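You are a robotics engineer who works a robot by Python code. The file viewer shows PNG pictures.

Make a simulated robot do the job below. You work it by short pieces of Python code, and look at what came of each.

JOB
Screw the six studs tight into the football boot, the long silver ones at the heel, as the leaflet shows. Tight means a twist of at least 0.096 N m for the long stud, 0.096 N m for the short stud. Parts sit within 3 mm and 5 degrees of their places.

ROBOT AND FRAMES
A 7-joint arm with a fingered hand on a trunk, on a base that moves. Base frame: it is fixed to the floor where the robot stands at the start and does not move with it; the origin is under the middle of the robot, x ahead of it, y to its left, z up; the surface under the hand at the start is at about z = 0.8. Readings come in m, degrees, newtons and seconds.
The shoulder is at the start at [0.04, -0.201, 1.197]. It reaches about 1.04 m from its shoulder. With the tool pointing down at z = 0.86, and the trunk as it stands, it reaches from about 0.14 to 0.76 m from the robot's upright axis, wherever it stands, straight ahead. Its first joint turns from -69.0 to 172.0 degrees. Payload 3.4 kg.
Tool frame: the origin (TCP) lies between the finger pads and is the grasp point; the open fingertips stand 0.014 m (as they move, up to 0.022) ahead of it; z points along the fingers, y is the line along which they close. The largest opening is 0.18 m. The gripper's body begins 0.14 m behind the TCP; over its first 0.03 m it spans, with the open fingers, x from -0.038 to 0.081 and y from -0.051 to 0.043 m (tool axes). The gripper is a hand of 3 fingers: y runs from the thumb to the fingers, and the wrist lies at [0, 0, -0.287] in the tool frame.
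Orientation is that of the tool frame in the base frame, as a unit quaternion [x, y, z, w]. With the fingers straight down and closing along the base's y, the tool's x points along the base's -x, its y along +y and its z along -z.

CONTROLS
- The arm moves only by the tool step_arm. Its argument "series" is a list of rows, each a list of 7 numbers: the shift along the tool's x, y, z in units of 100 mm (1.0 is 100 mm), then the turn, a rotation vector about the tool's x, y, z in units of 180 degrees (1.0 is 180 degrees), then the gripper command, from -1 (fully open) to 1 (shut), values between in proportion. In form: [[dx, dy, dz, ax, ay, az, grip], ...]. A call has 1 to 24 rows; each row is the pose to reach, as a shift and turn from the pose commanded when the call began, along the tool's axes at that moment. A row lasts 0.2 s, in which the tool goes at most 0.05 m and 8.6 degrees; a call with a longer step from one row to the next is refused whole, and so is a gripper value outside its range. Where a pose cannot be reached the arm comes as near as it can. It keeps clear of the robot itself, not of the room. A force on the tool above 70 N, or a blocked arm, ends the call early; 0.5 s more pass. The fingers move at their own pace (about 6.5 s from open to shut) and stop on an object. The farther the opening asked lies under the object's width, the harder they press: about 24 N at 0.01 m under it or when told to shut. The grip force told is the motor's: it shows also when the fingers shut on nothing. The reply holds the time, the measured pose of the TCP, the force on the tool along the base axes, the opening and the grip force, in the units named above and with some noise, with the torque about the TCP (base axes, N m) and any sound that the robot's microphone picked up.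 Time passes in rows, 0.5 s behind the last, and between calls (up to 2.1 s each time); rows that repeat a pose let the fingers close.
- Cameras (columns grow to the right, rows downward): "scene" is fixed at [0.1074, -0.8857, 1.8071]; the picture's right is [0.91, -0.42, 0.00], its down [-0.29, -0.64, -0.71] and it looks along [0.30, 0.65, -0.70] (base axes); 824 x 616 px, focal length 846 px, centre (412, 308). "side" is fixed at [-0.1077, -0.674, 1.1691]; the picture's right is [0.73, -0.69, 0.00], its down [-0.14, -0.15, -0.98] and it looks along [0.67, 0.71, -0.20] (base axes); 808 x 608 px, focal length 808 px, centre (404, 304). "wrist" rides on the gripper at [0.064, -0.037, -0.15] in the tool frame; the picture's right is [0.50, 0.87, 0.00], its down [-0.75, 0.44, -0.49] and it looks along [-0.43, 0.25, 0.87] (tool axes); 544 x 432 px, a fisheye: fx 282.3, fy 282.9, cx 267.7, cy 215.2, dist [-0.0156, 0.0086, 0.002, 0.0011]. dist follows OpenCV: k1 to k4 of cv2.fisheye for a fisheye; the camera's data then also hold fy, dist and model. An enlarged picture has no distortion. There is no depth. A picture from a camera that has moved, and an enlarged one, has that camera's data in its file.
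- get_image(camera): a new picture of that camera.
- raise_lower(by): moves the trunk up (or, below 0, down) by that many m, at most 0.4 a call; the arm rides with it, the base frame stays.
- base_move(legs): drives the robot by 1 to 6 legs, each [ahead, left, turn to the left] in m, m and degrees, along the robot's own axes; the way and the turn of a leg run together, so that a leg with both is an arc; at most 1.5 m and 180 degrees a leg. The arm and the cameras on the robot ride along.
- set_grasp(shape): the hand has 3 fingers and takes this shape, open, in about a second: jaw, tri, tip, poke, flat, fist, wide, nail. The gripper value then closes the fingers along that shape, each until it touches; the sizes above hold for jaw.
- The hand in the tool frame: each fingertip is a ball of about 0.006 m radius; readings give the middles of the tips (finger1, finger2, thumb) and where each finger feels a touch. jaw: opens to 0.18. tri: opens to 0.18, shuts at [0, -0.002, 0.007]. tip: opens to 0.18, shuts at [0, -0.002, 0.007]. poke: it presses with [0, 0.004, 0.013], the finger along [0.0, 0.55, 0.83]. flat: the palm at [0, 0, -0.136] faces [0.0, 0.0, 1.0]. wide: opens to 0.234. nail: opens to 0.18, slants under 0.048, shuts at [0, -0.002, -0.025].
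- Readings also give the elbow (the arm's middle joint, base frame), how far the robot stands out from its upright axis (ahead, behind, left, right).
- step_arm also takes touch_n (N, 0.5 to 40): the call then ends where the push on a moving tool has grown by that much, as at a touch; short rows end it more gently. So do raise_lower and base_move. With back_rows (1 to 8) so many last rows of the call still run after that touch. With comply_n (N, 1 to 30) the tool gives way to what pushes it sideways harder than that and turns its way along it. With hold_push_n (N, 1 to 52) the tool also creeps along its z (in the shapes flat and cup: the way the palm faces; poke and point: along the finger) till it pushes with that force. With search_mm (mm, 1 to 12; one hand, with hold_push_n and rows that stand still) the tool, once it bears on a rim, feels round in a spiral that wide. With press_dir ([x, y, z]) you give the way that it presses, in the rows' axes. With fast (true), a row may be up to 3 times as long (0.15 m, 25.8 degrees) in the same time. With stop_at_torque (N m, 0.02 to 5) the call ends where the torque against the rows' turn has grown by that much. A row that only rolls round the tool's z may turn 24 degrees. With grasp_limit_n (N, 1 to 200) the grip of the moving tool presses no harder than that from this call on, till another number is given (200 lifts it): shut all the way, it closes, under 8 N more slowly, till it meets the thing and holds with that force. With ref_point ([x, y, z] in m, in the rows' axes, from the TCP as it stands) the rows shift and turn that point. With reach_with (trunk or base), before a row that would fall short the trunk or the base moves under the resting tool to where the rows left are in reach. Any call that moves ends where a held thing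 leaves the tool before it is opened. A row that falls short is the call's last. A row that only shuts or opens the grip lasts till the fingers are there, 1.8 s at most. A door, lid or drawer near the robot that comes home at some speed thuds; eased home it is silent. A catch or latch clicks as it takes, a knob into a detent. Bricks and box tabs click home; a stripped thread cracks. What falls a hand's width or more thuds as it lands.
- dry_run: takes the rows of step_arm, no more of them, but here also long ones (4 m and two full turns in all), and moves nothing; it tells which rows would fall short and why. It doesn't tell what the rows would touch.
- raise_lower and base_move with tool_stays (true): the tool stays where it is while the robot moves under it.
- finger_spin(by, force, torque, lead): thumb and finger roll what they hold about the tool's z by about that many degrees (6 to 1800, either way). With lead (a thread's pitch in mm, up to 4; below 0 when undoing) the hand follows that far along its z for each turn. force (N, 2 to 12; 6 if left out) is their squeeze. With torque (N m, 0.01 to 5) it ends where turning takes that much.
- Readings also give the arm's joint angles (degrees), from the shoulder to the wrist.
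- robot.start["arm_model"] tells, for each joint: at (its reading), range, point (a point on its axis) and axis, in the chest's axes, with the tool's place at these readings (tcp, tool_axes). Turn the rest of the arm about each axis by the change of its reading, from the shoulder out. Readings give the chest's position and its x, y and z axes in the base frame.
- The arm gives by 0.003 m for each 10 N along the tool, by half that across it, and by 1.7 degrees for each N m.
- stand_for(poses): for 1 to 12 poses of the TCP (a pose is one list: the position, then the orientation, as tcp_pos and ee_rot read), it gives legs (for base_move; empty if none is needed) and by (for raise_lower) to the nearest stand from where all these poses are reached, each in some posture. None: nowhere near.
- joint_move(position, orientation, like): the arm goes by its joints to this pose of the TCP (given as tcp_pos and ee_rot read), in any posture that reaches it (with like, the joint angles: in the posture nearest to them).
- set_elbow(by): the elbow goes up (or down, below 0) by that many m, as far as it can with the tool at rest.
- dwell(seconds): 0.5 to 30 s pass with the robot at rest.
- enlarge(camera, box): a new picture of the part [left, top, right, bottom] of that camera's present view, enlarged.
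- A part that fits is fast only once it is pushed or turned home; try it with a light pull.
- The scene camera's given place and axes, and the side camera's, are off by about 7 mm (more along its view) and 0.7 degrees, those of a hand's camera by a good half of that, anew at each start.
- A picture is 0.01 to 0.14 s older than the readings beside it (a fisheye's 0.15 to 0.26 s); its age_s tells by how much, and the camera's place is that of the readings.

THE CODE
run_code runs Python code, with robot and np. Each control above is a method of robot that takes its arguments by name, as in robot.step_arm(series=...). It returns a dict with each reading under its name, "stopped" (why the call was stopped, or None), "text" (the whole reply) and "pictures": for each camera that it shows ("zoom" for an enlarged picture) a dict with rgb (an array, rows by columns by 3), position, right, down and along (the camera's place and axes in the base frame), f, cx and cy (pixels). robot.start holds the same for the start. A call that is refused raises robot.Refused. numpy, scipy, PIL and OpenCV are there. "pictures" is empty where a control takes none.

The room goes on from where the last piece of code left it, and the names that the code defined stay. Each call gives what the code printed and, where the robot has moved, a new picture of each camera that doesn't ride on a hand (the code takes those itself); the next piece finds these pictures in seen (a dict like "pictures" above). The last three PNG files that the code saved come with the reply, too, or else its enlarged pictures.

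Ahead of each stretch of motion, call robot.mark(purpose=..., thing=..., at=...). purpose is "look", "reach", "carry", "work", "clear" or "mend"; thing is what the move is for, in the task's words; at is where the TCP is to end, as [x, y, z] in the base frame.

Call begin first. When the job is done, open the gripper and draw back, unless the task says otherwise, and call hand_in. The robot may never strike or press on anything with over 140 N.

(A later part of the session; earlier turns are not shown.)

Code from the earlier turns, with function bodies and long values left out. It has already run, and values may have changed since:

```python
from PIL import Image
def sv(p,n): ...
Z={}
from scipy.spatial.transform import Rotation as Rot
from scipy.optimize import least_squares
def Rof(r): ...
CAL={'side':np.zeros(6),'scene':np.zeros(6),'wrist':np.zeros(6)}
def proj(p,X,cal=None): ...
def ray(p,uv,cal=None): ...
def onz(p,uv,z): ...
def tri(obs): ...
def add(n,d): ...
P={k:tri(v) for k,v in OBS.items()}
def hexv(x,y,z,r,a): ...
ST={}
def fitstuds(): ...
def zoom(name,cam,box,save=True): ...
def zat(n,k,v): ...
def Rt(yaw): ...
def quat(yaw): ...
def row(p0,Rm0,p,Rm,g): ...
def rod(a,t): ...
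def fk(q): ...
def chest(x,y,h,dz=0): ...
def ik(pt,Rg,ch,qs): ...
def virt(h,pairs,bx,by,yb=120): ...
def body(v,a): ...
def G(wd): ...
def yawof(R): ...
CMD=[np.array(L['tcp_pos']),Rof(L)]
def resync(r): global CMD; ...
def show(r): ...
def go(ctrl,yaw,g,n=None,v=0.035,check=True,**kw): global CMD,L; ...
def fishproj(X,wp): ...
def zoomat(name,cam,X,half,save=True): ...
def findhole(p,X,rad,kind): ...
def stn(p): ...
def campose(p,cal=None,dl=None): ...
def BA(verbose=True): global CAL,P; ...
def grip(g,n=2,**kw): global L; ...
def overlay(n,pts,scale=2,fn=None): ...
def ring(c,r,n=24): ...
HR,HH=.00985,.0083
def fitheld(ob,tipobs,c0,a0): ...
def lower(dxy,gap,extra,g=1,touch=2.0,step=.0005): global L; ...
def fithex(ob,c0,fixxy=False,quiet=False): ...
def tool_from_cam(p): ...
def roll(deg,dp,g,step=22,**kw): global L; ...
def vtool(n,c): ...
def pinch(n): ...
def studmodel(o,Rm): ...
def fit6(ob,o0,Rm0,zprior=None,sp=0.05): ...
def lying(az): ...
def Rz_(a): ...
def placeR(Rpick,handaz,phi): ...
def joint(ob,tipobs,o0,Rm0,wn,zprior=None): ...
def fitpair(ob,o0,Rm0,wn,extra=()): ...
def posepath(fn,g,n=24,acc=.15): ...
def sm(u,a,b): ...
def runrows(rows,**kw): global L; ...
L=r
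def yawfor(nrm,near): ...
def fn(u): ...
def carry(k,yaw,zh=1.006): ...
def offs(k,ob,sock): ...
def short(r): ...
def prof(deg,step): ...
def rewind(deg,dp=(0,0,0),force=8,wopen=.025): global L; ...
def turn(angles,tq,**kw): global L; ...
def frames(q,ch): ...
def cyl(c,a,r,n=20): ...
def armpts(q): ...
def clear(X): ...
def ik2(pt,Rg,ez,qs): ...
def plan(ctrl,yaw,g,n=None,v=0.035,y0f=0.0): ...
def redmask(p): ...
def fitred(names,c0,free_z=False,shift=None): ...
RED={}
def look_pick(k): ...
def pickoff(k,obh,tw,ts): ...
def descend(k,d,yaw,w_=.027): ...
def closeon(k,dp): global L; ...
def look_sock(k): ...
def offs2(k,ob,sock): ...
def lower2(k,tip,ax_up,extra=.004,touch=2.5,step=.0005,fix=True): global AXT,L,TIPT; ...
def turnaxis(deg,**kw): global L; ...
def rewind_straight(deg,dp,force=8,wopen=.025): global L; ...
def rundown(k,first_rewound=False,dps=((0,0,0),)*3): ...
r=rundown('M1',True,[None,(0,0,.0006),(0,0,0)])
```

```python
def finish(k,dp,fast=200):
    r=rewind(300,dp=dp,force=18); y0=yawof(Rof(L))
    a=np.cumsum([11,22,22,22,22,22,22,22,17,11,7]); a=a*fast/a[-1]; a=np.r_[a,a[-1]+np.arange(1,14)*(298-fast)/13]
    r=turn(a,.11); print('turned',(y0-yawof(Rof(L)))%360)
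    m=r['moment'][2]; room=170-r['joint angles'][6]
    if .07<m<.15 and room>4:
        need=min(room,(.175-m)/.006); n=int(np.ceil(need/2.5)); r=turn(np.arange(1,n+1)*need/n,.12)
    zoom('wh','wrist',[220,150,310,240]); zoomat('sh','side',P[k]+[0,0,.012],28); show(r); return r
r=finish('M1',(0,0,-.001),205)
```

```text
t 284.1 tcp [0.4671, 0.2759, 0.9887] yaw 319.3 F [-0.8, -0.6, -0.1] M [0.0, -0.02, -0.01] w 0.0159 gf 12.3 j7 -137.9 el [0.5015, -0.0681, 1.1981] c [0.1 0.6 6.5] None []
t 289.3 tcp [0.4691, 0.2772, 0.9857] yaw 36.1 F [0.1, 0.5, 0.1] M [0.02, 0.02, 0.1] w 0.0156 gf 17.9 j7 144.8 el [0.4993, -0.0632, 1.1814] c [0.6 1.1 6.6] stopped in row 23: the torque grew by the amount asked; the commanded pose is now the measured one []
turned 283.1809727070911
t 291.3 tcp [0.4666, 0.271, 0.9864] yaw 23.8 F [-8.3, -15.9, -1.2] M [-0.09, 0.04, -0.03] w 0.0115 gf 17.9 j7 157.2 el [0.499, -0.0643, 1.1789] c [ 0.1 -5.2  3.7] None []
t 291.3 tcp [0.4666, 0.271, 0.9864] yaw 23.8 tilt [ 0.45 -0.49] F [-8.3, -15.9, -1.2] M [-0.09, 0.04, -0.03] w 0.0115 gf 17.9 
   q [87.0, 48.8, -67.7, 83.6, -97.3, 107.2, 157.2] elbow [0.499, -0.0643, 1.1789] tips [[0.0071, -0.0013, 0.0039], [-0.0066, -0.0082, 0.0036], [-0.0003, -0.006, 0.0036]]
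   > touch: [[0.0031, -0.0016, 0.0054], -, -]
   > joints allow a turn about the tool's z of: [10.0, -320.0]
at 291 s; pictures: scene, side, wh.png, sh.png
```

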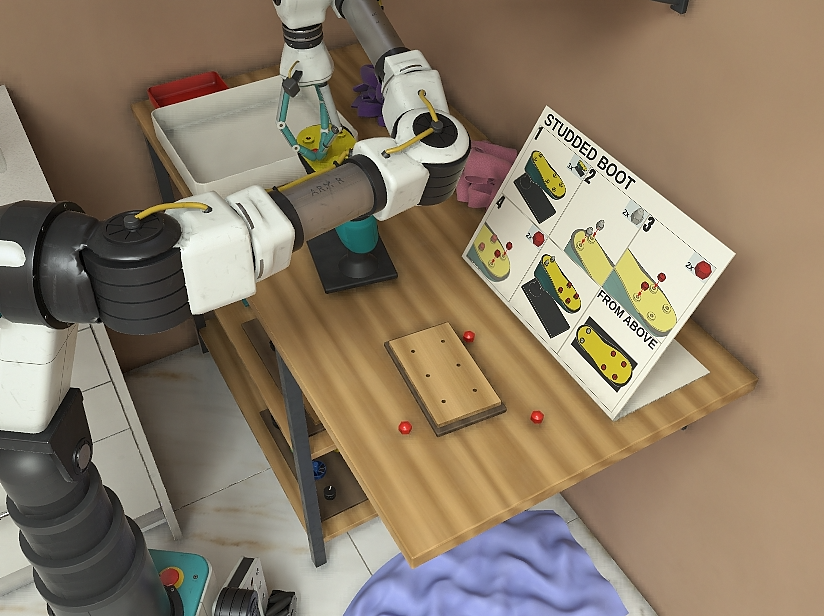

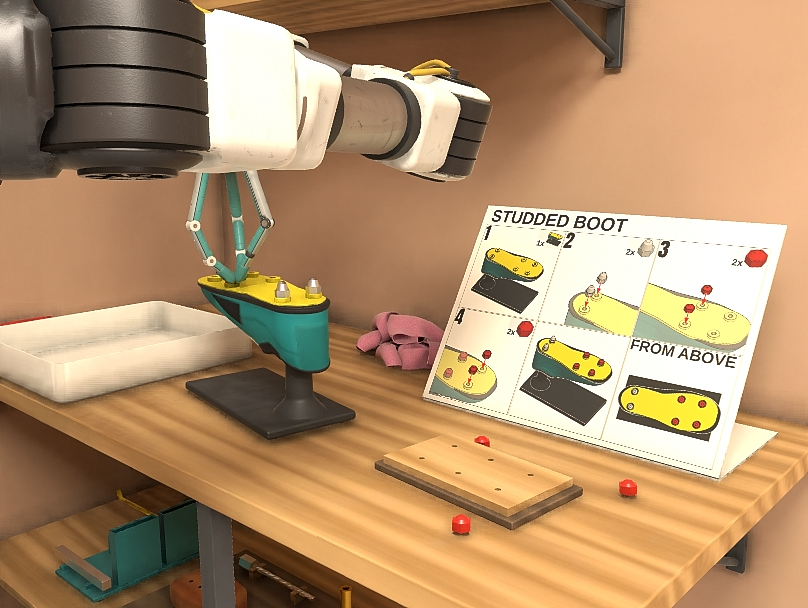

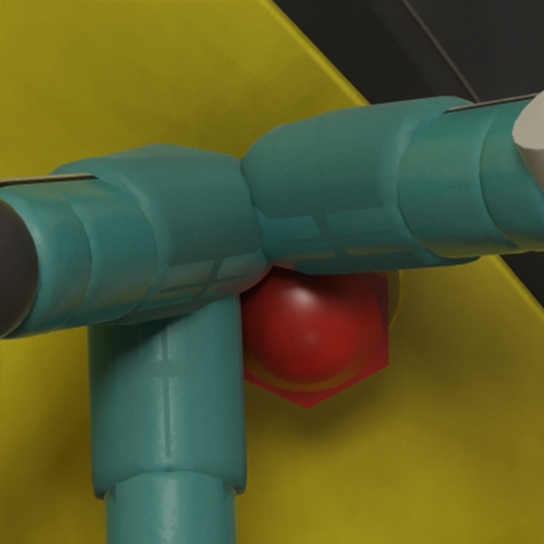

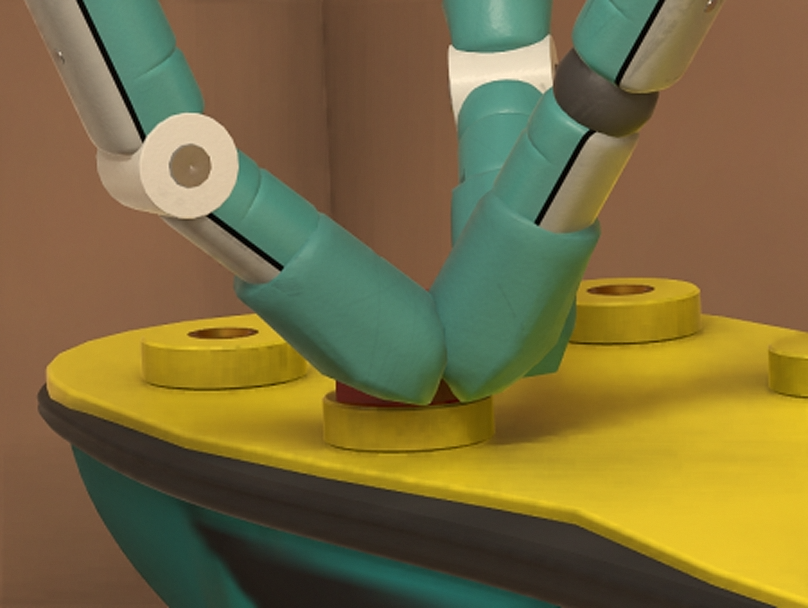

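```python
robot.mark(purpose='mend',thing='grip the short red stud anew after the tips slipped',at=[float(P['M1'][0]),float(P['M1'][1]),0.9855])
r=grip(G(.030),n=2)
zoom('wh','wrist',[220,150,310,240]); zoomat('sh','side',P['M1']+[0,0,.012],28)
```

```text
t 293.8 tcp [0.4663, 0.2693, 0.9871] yaw 23.7 tilt [ 0.16 -0.78] F [-0.5, 0.4, 0.1] M [0.0, 0.0, 0.0] w 0.0302 gf 0.1 
   q [86.9, 49.2, -67.5, 84.1, -96.9, 107.4, 157.4] elbow [0.4994, -0.0673, 1.1763] tips [[0.0187, 0.0118, 0.0067], [-0.0198, 0.0126, 0.0081], [-0.0003, -0.0211, 0.0065]]
   > mean force: [-0.52, -1.65, 0.5]
   > touch: [-, [-0.0138, 0.0112, 0.0087], -]
   > joints allow a turn about the tool's z of: [10.0, -330.0]
at 294 s; pictures: scene, side, wh.png, sh.png
```

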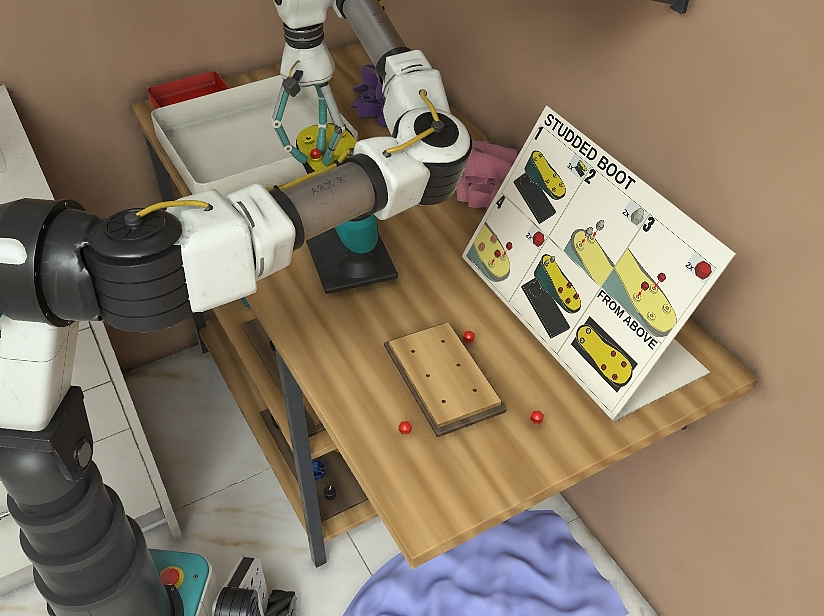

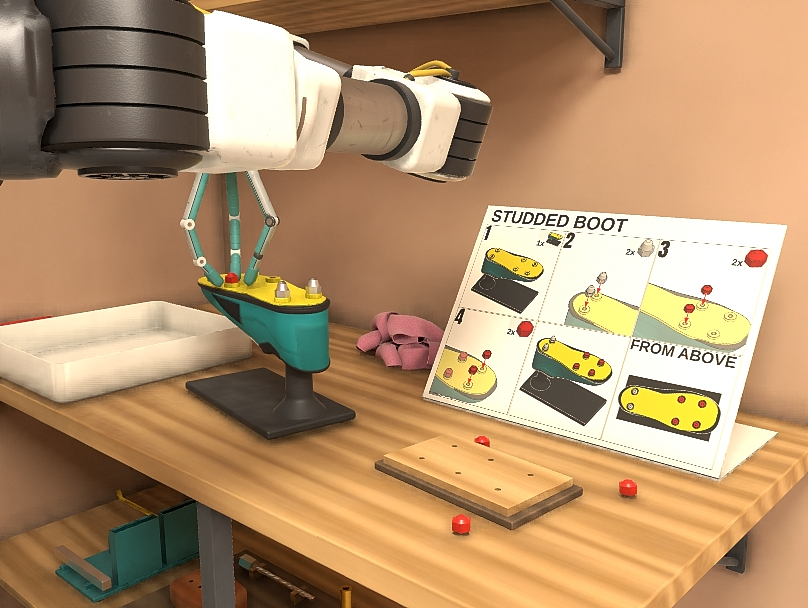

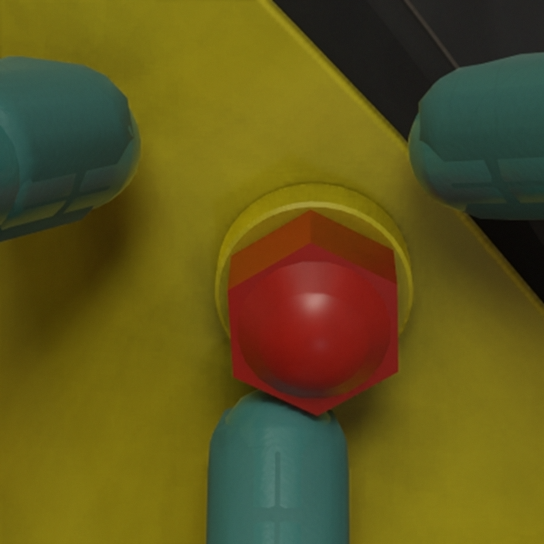

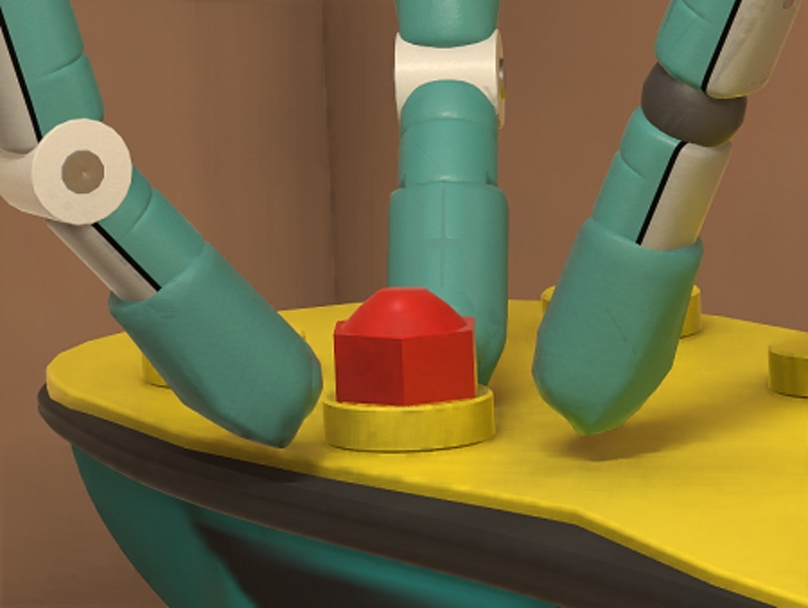

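```python
def regripoff(k,ob,tw,ts,nrm0):
    campose(Z['wh'])
    o,R,T,ds=joint(ob,[('wh',i,uv) for i,uv in enumerate(tw) if uv]+[('sh',i,uv) for i,uv in enumerate(ts) if uv],P[k],Rz_(nrm0-30),'wh',P[k][2]+.0003)
    d1=o-T.mean(0); d2=o-(pinch('wh')+ds); nrm=(np.degrees(np.arctan2(R[1,0],R[0,0]))+30)%60
    print('stud-socket',(o-P[k])*1e3,'tilt',np.degrees(R[:2,2]),'\n',d1*1e3,d2*1e3,(P[k]-L['tcp_pos'])*1e3,'normal',nrm); return d1,d2,nrm
d1,d2,nrm=regripoff('M1',[('wh','t',[(229,289),(311,243),(397,283),(398,371),(318,417),(234,377)]),('wh','b',[(231,257),(310,210),(393,251)]),('sh','t',[(334,334),(402,339),(472,331)]),('sh','b',[(337,400),(404,405),(475,398)])],[(468,146),(278,446),(83,146)],[(583,371),(449,350),(273,386)],23)
```

```text
rms 17.106298967847884 station [-0.216   3.085  -4.9148] tips-reading [ 2.4304  5.2985 -2.8838]
stud-socket [ 2.0805  3.4751 -0.3742] tilt [ 0.1794 -0.3738] 
 [ 0.9705  8.0692 -4.6   ] [1.1446 7.8534 3.9576] [  1.3404   9.7968 -14.1088] normal 26.405895633946507
at 294 s; pictures: none, as the robot has not moved
```

```python
def joint(ob,tipobs,o0,Rm0,wn,zprior=None):
    campose(Z[wn]); st=Z[wn]['st']; sh=np.array(L['fingertips'])@Rof(L).T; sh=sh-sh.mean(0); c0=np.array(L['tcp_pos'])+Rof(L)[:,2]*.007
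    def f(x):
        cal=dict(CAL); cal[st]=np.r_[x[6:9],0,0,0]
        m=studmodel(x[:3],Rot.from_rotvec(x[3:6]).as_matrix()@Rm0); r=list(x[6:9]/.002)+list(x[12:]/.0003)+list((x[:2]-o0[:2])/.0005)
        if zprior: r.append((x[2]-zprior)/2e-4)
        for n,tb,pts in ob:
            uv=proj(Z[n],m[tb],cal)
            for p in pts:
                d=uv-np.array(p); r+=list(d[np.argmin((d**2).sum(1))])
        T=x[9:12]+sh+x[12:].reshape(3,3)
        for n,i,uv in tipobs: r+=list((proj(Z[n],T[i],cal)-uv)/3)
        return np.array(r)
    top=[o[2] for o in ob if o[0]==wn and o[1]=='t'][0]; s0=Z[wn]['Rn'].T@(o0+[0,0,HH]-onz(Z[wn],np.mean(top,0),o0[2]+HH)) if len(top)==6 else np.zeros(3)
    s=least_squares(f,[*o0,0,0,0,*s0,*c0]+[0]*9,x_scale=[1e-3]*3+[.1]*3+[1e-3]*15); x=s.x
    print('rms',np.sqrt((s.fun**2).mean()),'station',Z[wn]['Rn']@x[6:9]*1e3,'tips-reading',(x[9:12]-c0)*1e3)
    return x[:3],Rot.from_rotvec(x[3:6]).as_matrix()@Rm0,x[9:12]+sh+x[12:].reshape(3,3),Z[wn]['Rn']@x[6:9]
d1,d2,nrm=regripoff('M1',[('wh','t',[(229,289),(311,243),(397,283),(398,371),(318,417),(234,377)]),('wh','b',[(231,257),(310,210),(393,251)]),('sh','t',[(334,334),(402,339),(472,331)]),('sh','b',[(337,400),(404,405),(475,398)])],[(468,146),(278,446),(83,146)],[(583,371),(449,350),(273,386)],26)
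```

```text
rms 16.809798459576918 station [-1.8607  0.3615 -4.5899] tips-reading [ 0.7206  2.4962 -2.321 ]
stud-socket [0.3655 0.6485 0.108 ] tilt [ 0.4155 -0.0055] 
 [ 0.9652  8.045  -4.6805] [1.0743 7.7503 4.1149] [  1.3404   9.7968 -14.1088] normal 26.39780522015044
at 294 s; pictures: none, as the robot has not moved
```

```python
d1,d2,nrm=regripoff('M1',[('wh','t',[(229,289),(311,243),(397,283),(398,371),(318,417),(234,377)]),('wh','b',[(231,257),(310,210),(393,251)]),('sh','t',[(334,334),(402,339),(472,331)]),('sh','b',[(337,400),(404,405),(475,398)])],[(468,146),(278,446),(83,146)],[(273,386),(449,350),(583,371)],26)
resync(L); d=np.r_[(d1[:2]+d2[:2])/2,d1[2]+.0048]; print(d); assert abs(d[2])<.002 and abs(d[1]-.008)<.002
r=go([CMD[0]+d],yawfor(nrm,55),G(.026),n=7)
zoom('wh','wrist',[220,150,310,240]); zoomat('sh','side',P['M1']+[0,0,.012],28)
```

```text
rms 0.7510937710562477 station [-3.1104 -1.4649 -1.0169] tips-reading [ 0.6071  2.1874 -2.8262]
stud-socket [0.0833 0.186  0.2929] tilt [ 0.0895 -0.475 ] 
 [ 0.7965  7.8913 -3.9904] [2.0418 9.1143 0.7267] [  1.3404   9.7968 -14.1088] normal 26.3981843109097
[0.0014 0.0085 0.0008]
t 295.6 tcp [0.47, 0.2865, 0.9877] yaw 56.6 tilt [0.12 0.98] F [-0.6, -0.1, -0.2] M [-0.02, 0.03, 0.02] w 0.025 gf 0.1 
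   q [87.6, 48.2, -68.0, 82.1, -97.3, 105.6, 123.7] elbow [0.4978, -0.0584, 1.1805] tips [[0.0168, 0.0103, 0.0086], [-0.0167, 0.0081, 0.0081], [-0.0004, -0.0198, 0.0074]]
   > touch: [[0.014, 0.0054, 0.0077], -, -]
   > joints allow a turn about the tool's z of: [50.0, -290.0]
at 296 s; pictures: scene, side, wh.png, sh.png
```

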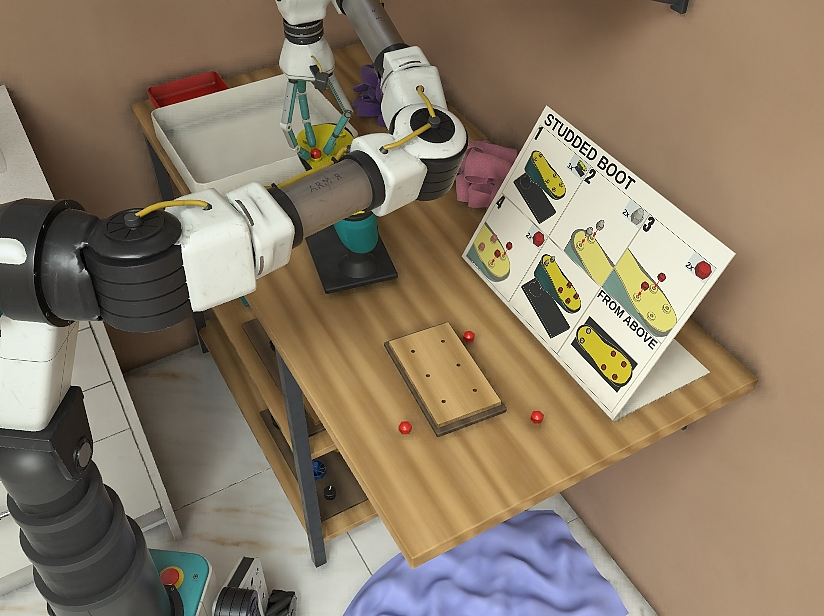

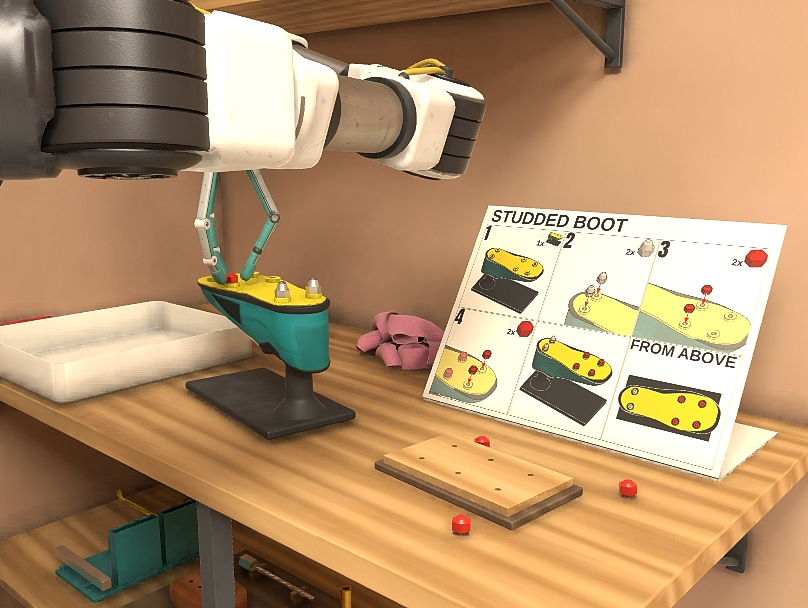

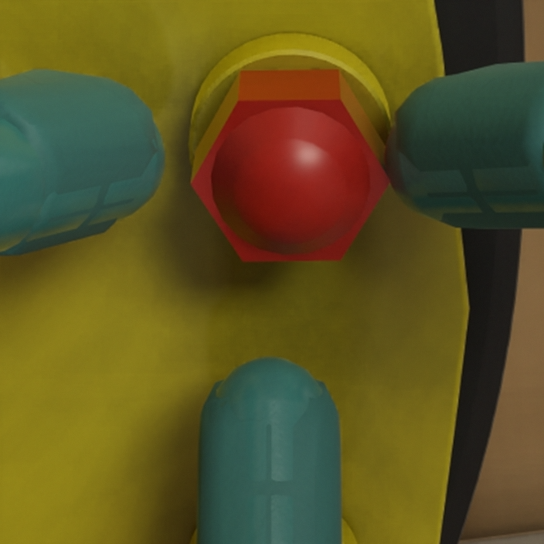

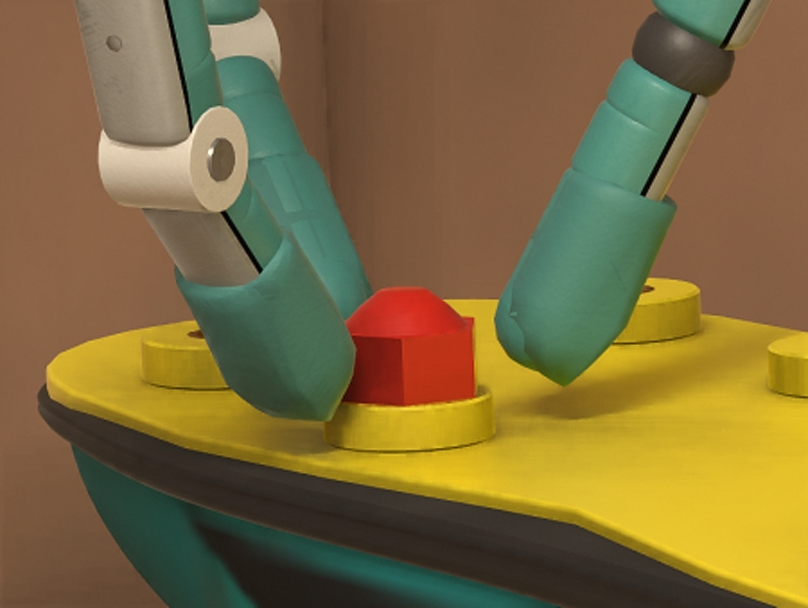

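```python
d1,d2,nrm=regripoff('M1',[('wh','t',[(238,100),(341,99),(390,180),(342,261),(243,262),(191,181)]),('wh','b',[(241,71),(340,70)]),('sh','t',[(402,339),(472,331)]),('sh','b',[(404,405),(475,398)])],[(444,156),(270,412),(107,158)],[(305,356),None,(544,325)],26)
resync(L); d=np.r_[(d1[:2]+d2[:2])/2,d1[2]+.0048]; print(d); assert abs(d[2])<.004 and np.linalg.norm(d)<.011
r=go([CMD[0]+d],yawfor(nrm,55),G(.026),n=5)
zoom('wh','wrist',[220,150,310,240]); zoomat('sh','side',P['M1']+[0,0,.012],28)
```

```text
rms 0.8002935240295583 station [-2.8424 -0.5578 -0.4487] tips-reading [-0.111   0.073  -0.5922]
stud-socket [-0.1764  0.2139  0.2743] tilt [ 0.8851 -0.5151] 
 [-2.4401 -7.3819 -6.8433] [-1.7575 -6.9471 -1.3684] [ -2.3596  -7.4032 -14.7088] normal 27.54427210952812
[-0.0021 -0.0072 -0.002 ]
t 297.1 tcp [0.4672, 0.2793, 0.9843] yaw 57.5 tilt [ 0.11 -0.2 ] F [0.6, 0.3, -0.2] M [0.0, -0.05, -0.02] w 0.0261 gf 0.1 
   q [89.0, 48.9, -70.5, 82.8, -95.7, 105.4, 123.3] elbow [0.4992, -0.065, 1.1864] tips [[0.0159, 0.0087, 0.0077], [-0.0167, 0.0081, 0.0081], [-0.0004, -0.0198, 0.0074]]
   > joints allow a turn about the tool's z of: [50.0, -290.0]
at 297 s; pictures: scene, side, wh.png, sh.png
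```

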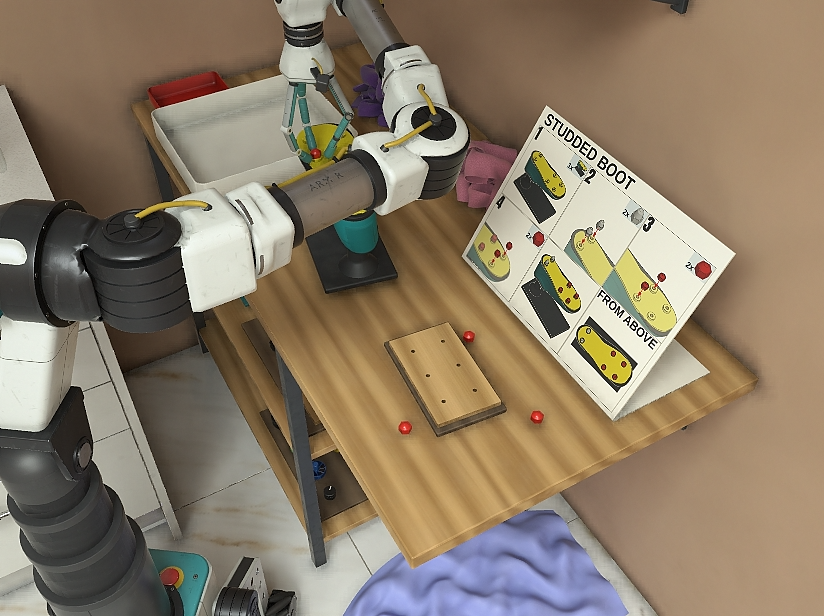

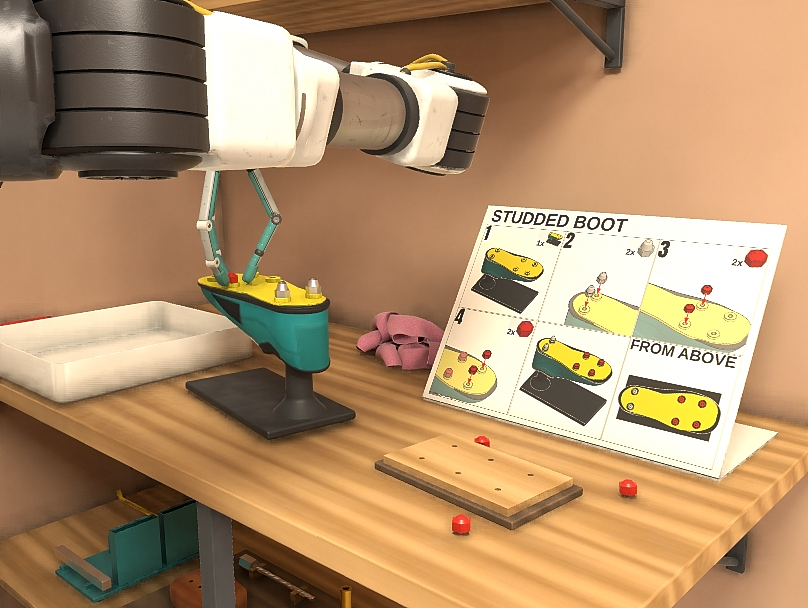

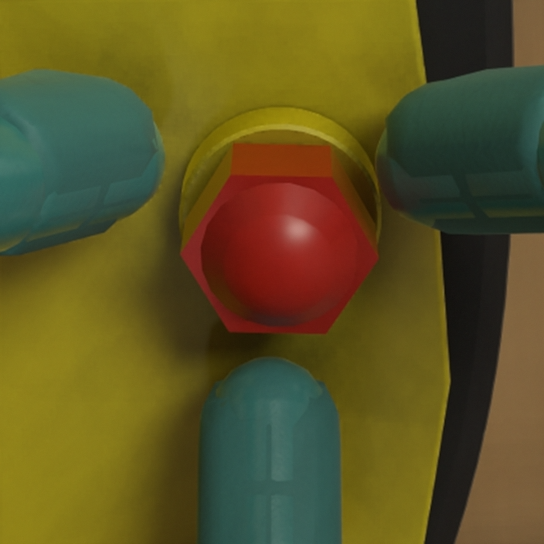

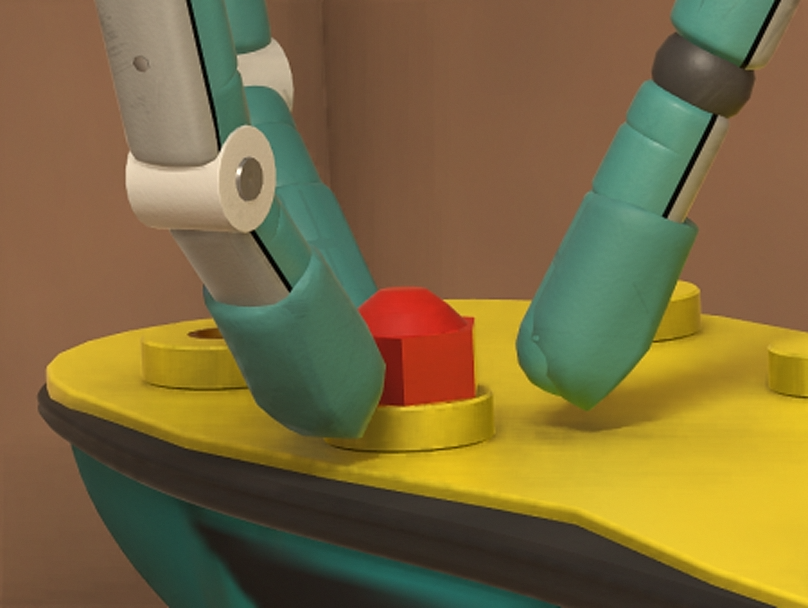

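```python
robot.mark(purpose='work',thing='tighten the short red stud',at=[float(P['M1'][0]),float(P['M1'][1]),0.985])
r=grip(1,n=3,grasp_limit_n=18)
r=turn(np.arange(1,12)*2,.13); show(r)
zoom('wh','wrist',[220,150,310,240]); zoomat('sh','side',P['M1']+[0,0,.012],28)
```

```text
t 298.9 tcp [0.4689, 0.2803, 0.9852] yaw 57.5 tilt [-0.05 -0.16] F [1.1, -0.6, -0.5] M [0.0, 0.01, 0.01] w 0.015 gf 15.9 
   q [89.0, 49.0, -70.6, 82.9, -95.7, 105.3, 123.3] elbow [0.4992, -0.065, 1.1864] tips [[0.0123, 0.0075, 0.0069], [-0.0112, 0.0071, 0.0063], [0.0001, -0.0136, 0.0075]]
   > mean force: [0.16, -0.36, 0.22]
   > touch: [[0.0093, 0.0056, 0.0071], [-0.0084, 0.0049, 0.0069], [-0.001, -0.009, 0.007]]
   > joints allow a turn about the tool's z of: [50.0, -290.0]
t 301.6 tcp [0.4687, 0.2788, 0.9841] yaw 43.4 F [0.5, 0.3, 0.0] M [0.01, 0.06, 0.14] w 0.0158 gf 18.6 j7 137.3 el [0.5018, -0.064, 1.1843] c [0.7 0.1 6.5] stopped in row 8: the torque grew by the amount asked; the commanded pose is now the measured one []
t 301.6 tcp [0.4687, 0.2788, 0.9841] yaw 43.4 tilt [0. 0.] F [0.5, 0.3, 0.0] M [0.01, 0.06, 0.14] w 0.0158 gf 18.6 
   q [88.6, 49.0, -70.0, 82.9, -96.0, 105.4, 137.3] elbow [0.5018, -0.064, 1.1843] tips [[0.0127, 0.0055, 0.0069], [-0.0101, 0.007, 0.0068], [-0.0005, -0.0123, 0.0058]]
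   > touch: [[0.01, 0.0039, 0.0067], [-0.007, 0.0065, 0.0068], [0.0011, -0.0086, 0.0057]]
   > joints allow a turn about the tool's z of: [30.0, -300.0]
   > stopped in row 8: the torque grew by the amount asked; the commanded pose is now the measured one
at 302 s; pictures: scene, side, wh.png, sh.png
```

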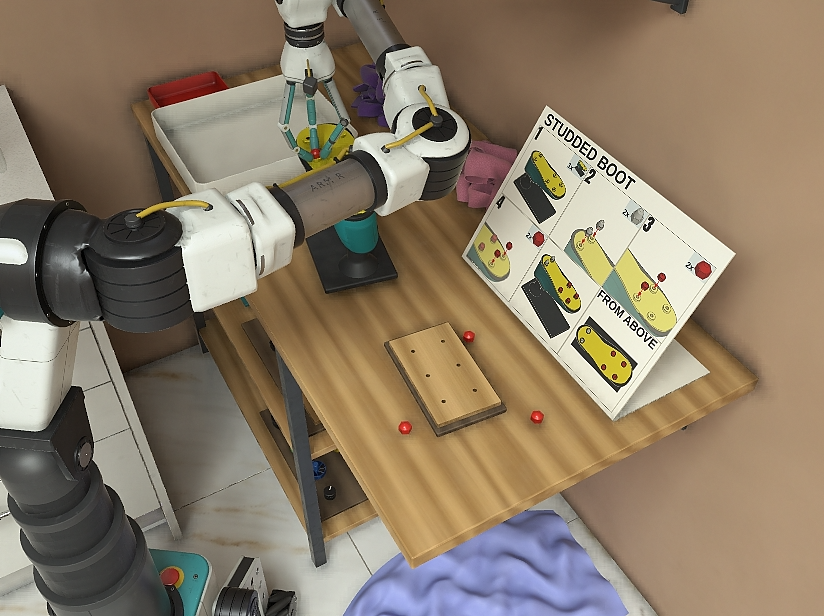

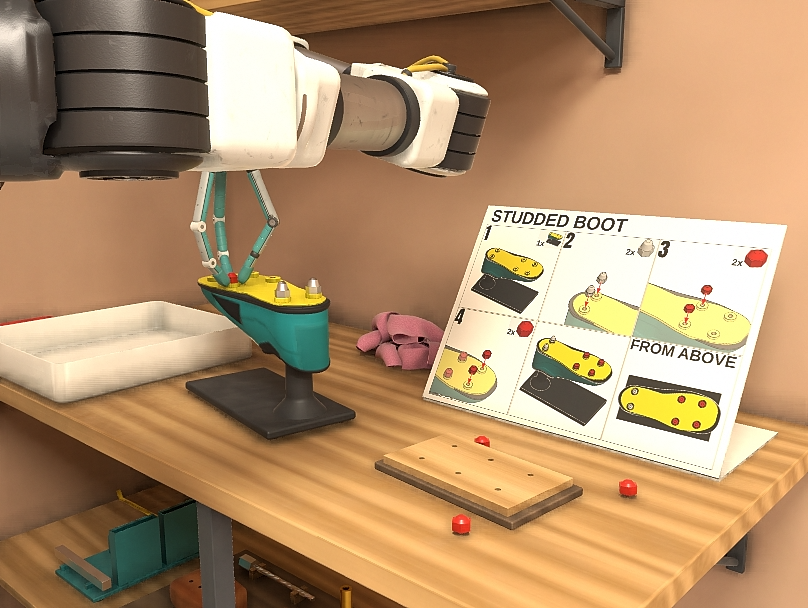

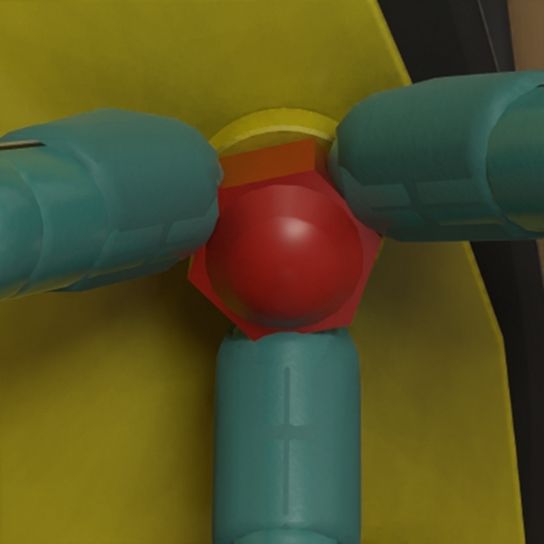

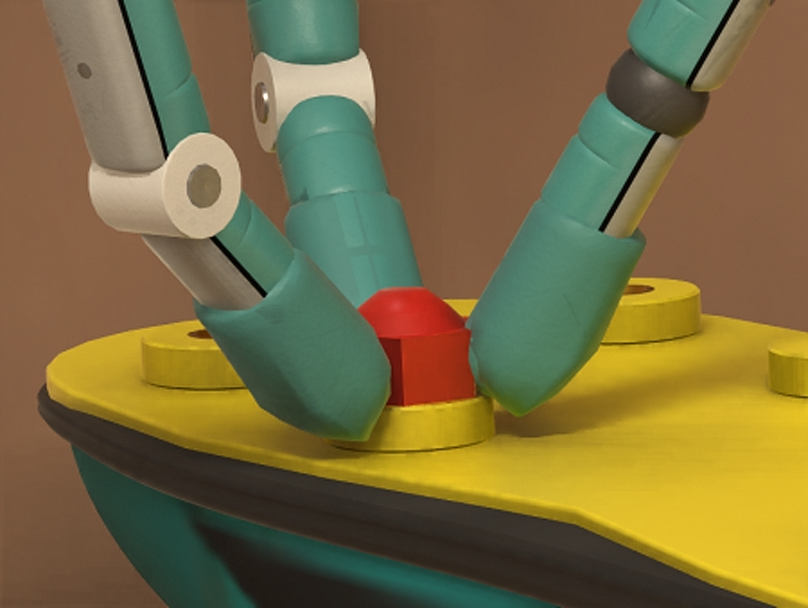

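```python
def leave_to(k,near,thing,low=False):
    global r
    robot.mark(purpose='clear',thing='short red stud in the sole',at=[float(v) for v in L['tcp_pos']])
    r=grip(G(.027),n=1); resync(L); px,py=CMD[0][:2]
    c,nrm=RED[k]; x,y=c[:2]
    robot.mark(purpose='reach',thing=thing,at=[float(x),float(y),0.8185])
    ctrl=([[px,py,1.010],[.47,py-.03,1.014],[.45,.16,1.035],[min(x,.48),.03,1.03]] if low else [[px,py,1.025],[.46,.17,1.038],[(x+.46)/2,.03,1.03]])+[[x,y,.96],[x,y,.862]]
    yaw=yawfor(nrm,near) if abs(near)<1000 else near-1000
    print(plan(ctrl,yaw,1,24)[2][:12])
    r=go(ctrl,yaw,G(.032),n=24); look_pick(k)
RED['RB']=(RED['RB'][0],9.8); RED['RC']=(np.r_[ST['RC'][:2],.8054],8.7); RED['RD']=(RED['RD'][0],19)
leave_to('RB',160,'second short red stud')
```

```text
t 303.1 tcp [0.4686, 0.2795, 0.9843] yaw 43.2 tilt [0.06 0.15] F [-0.3, 0.6, 0.0] M [-0.03, -0.04, -0.02] w 0.0252 gf 0.1 
   q [88.6, 48.9, -70.0, 82.9, -96.0, 105.4, 137.5] elbow [0.5018, -0.064, 1.1843] tips [[0.0165, 0.0085, 0.0079], [-0.0165, 0.0095, 0.0068], [0.0002, -0.021, 0.0071]]
   > mean force: [0.11, 0.23, -0.22]
   > joints allow a turn about the tool's z of: [30.0, -300.0]
[[0.4686 0.2794 0.9872]
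 [0.4685 0.2783 0.9956]
 [0.4681 0.2731 1.0081]
 [0.4671 0.2603 1.0205]
 [0.4655 0.24   1.0288]
 [0.4635 0.2148 1.0326]
 [0.4606 0.1863 1.0347]
 [0.4569 0.1554 1.0355]
 [0.4523 0.1226 1.035 ]
 [0.447  0.0883 1.0331]
 [0.442  0.0533 1.0286]
 [0.4375 0.018  1.0218]]
t 309.0 tcp [0.4174, -0.1909, 0.8617] yaw 159.7 tilt [-0.02 -0.11] F [-0.1, 0.1, -0.4] M [0.0, -0.03, 0.0] w 0.0302 gf 0.0 
   q [92.8, 130.4, -98.1, 133.4, -96.0, 83.2, -8.2] elbow [0.2762, -0.5126, 1.199] tips [[0.0185, 0.0111, 0.007], [-0.0184, 0.0114, 0.0065], [-0.0005, -0.0218, 0.0084]]
   > joints allow a turn about the tool's z of: [180.0, -160.0]
at 309 s; pictures: scene, side, wp.png, sp.png
```

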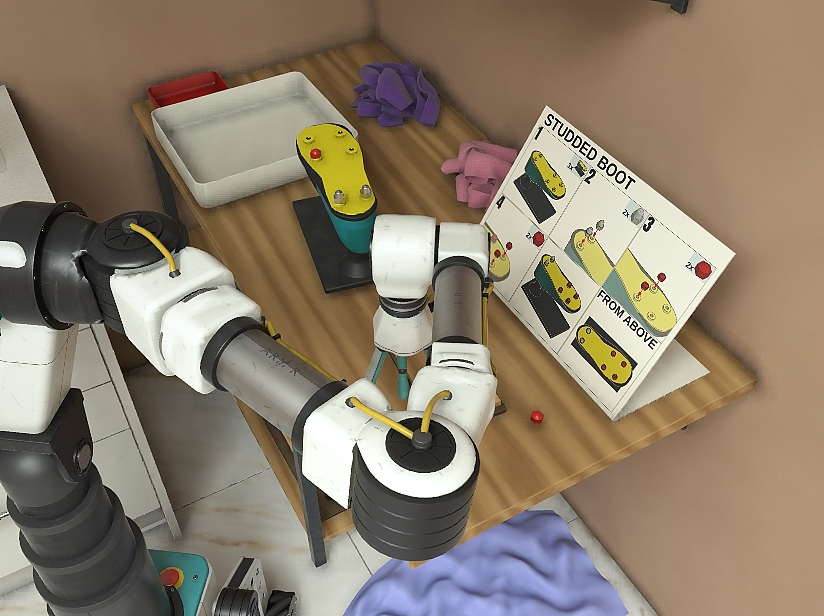

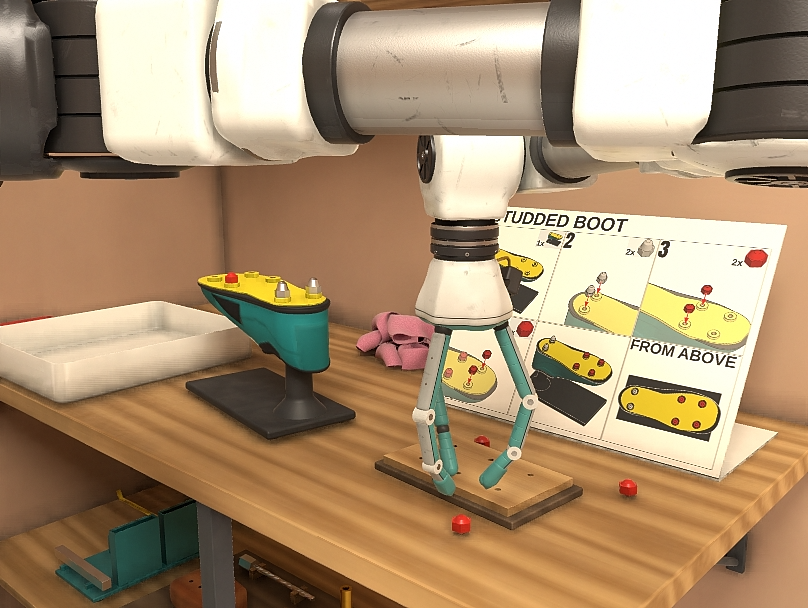

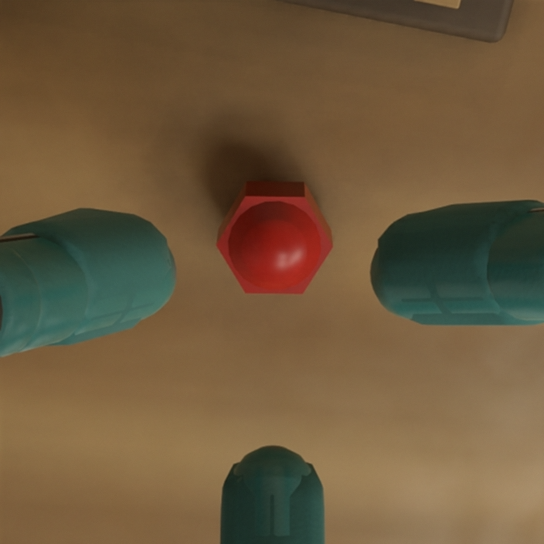

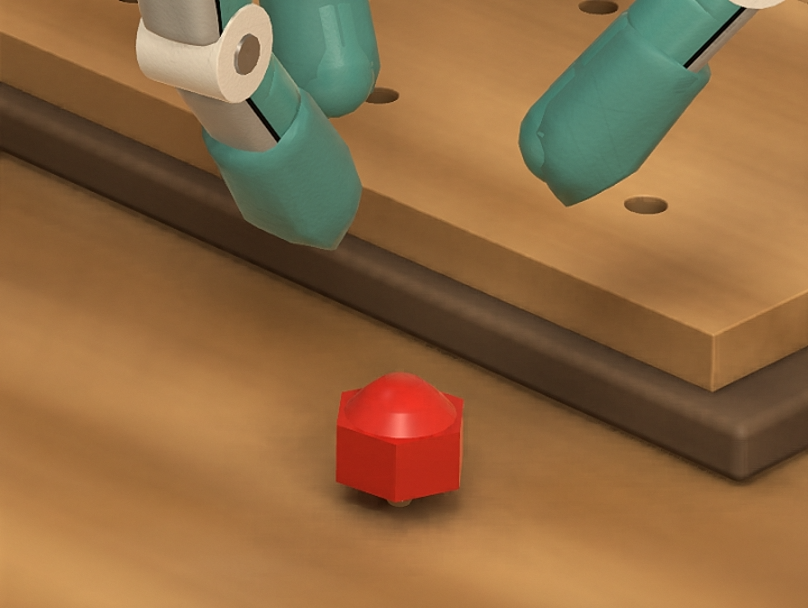

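```python
d=pickoff('RB',[('wp','t',[(245,195),(305,197),(333,245),(302,293),(244,292),(216,243)]),('wp','b',[(246,181),(304,182)]),('sp','t',[(337,426),(396,444),(461,430),(464,399),(342,393)]),('sp','b',[(336,482),(396,502),(459,488)])],[(416,272),(273,486),(131,267)],[(561,142),(318,188),(336,76)])
descend('RB',d,159.5)
```

```text
rms 0.6943084266177744 station [-0.2216  1.2963  0.3399] tips-reading [-1.4534 -0.0024  0.5982]
[ -0.1802  -0.0269 -49.6079] [ -0.8239   0.4836 -44.6557] [ -1.9747  -0.0737 -56.1212] normal 9.019662146336263
[-0.0005  0.0002 -0.0436]
t 311.8 tcp [0.4154, -0.1909, 0.8178] yaw 159.7 tilt [-0.02 -0.11] F [-0.2, -0.4, 0.2] M [0.04, 0.01, 0.04] w 0.0253 gf 0.1 
   q [92.4, 128.9, -105.7, 132.1, -101.1, 77.1, -7.1] elbow [0.2836, -0.5081, 1.1932] tips [[0.0167, 0.0099, 0.0086], [-0.0168, 0.0104, 0.0075], [-0.0001, -0.0199, 0.0084]]
   > joints allow a turn about the tool's z of: [190.0, -160.0]
at 312 s; pictures: scene, side, wp.png, sp.png
```

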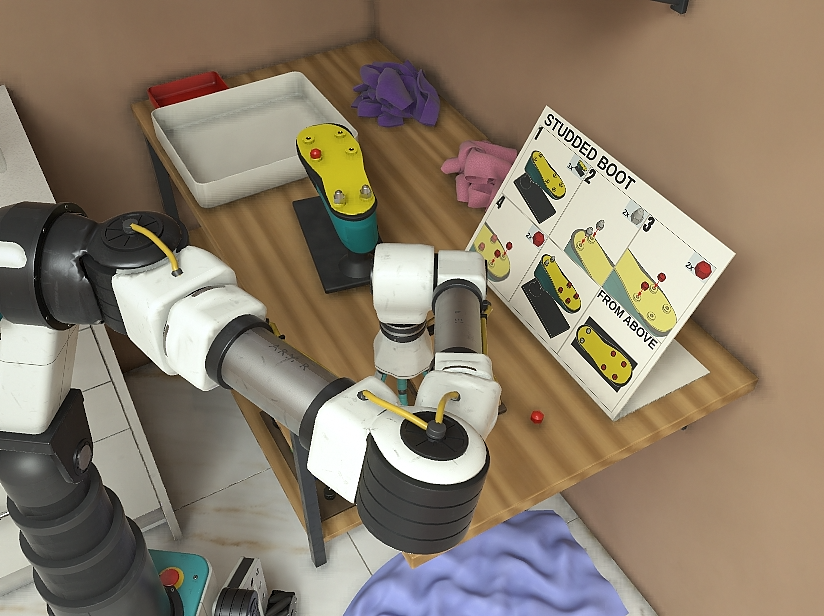

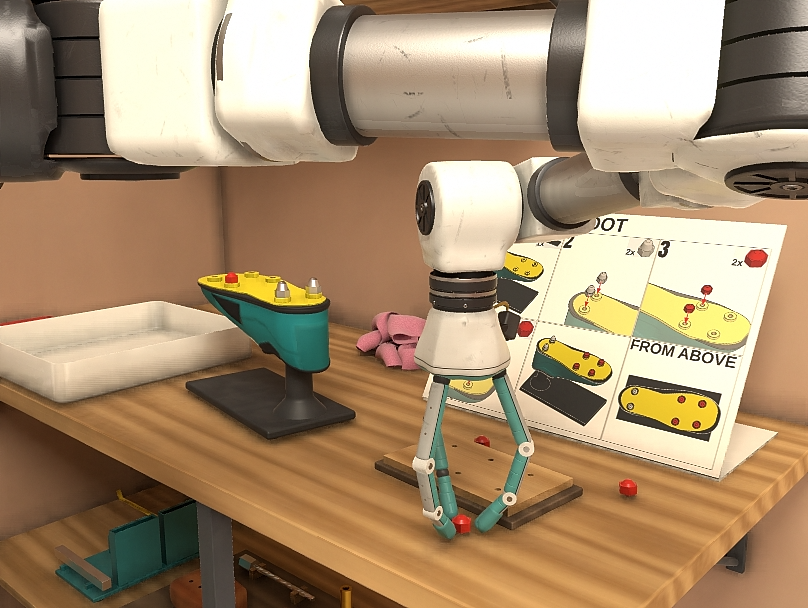

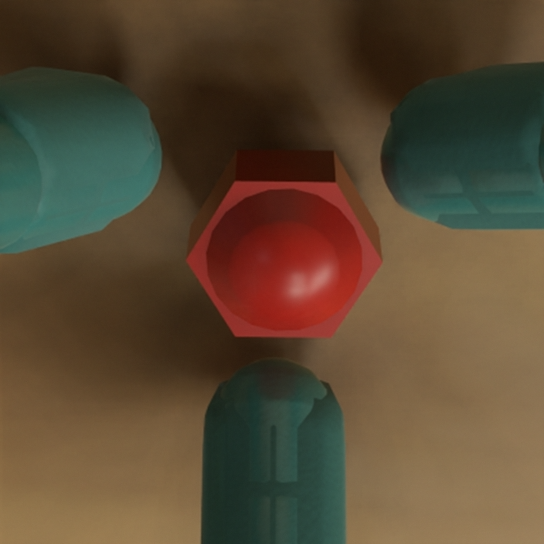

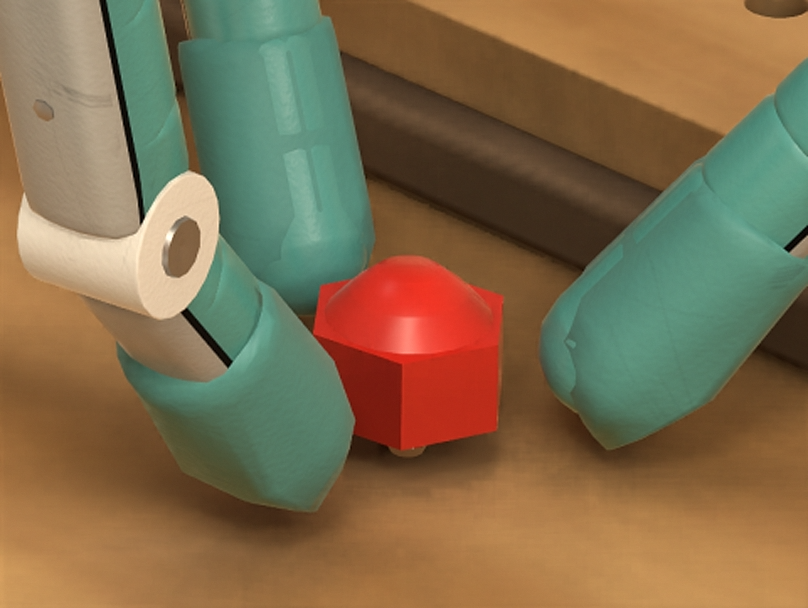

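```python
d=pickoff('RB',[('wp','t',[(235,181),(336,182),(383,261),(333,338),(235,337),(186,259)]),('wp','b',[(237,150),(334,150)]),('sp','t',[(314,336),(402,363),(500,343),(504,296),(320,285)]),('sp','b',[(401,449),(497,430)])],[(441,157),(274,413),(103,156)],[(604,355),(289,423),(310,255)])
resync(L); r=go([CMD[0]+[d[0],d[1],0]],CMD[1],G(.027),n=2,check=False)
zoom('wp','wrist',[220,150,310,240])
```

```text
rms 0.7663571872250752 station [0.7033 0.7646 0.2073] tips-reading [0.3696 1.1503 0.0316]
[-0.0306 -1.1182 -5.1197] [-0.7218 -0.7369  0.3637] [  0.0253  -0.0737 -12.2212] normal 9.264528075101818
[-0.0004 -0.0009  0.0006]
t 312.5 tcp [0.4156, -0.1919, 0.819] yaw 159.7 tilt [-0.02 -0.11] F [-0.5, 0.3, 0.9] M [-0.01, 0.01, 0.01] w 0.0253 gf 0.2 
   q [92.3, 129.0, -105.6, 132.0, -101.1, 77.0, -7.3] elbow [0.282, -0.5106, 1.1969] tips [[0.0167, 0.0099, 0.0086], [-0.0168, 0.0104, 0.0075], [-0.0001, -0.0199, 0.0084]]
   > joints allow a turn about the tool's z of: [190.0, -160.0]
at 312 s; pictures: scene, side, wp.png
```

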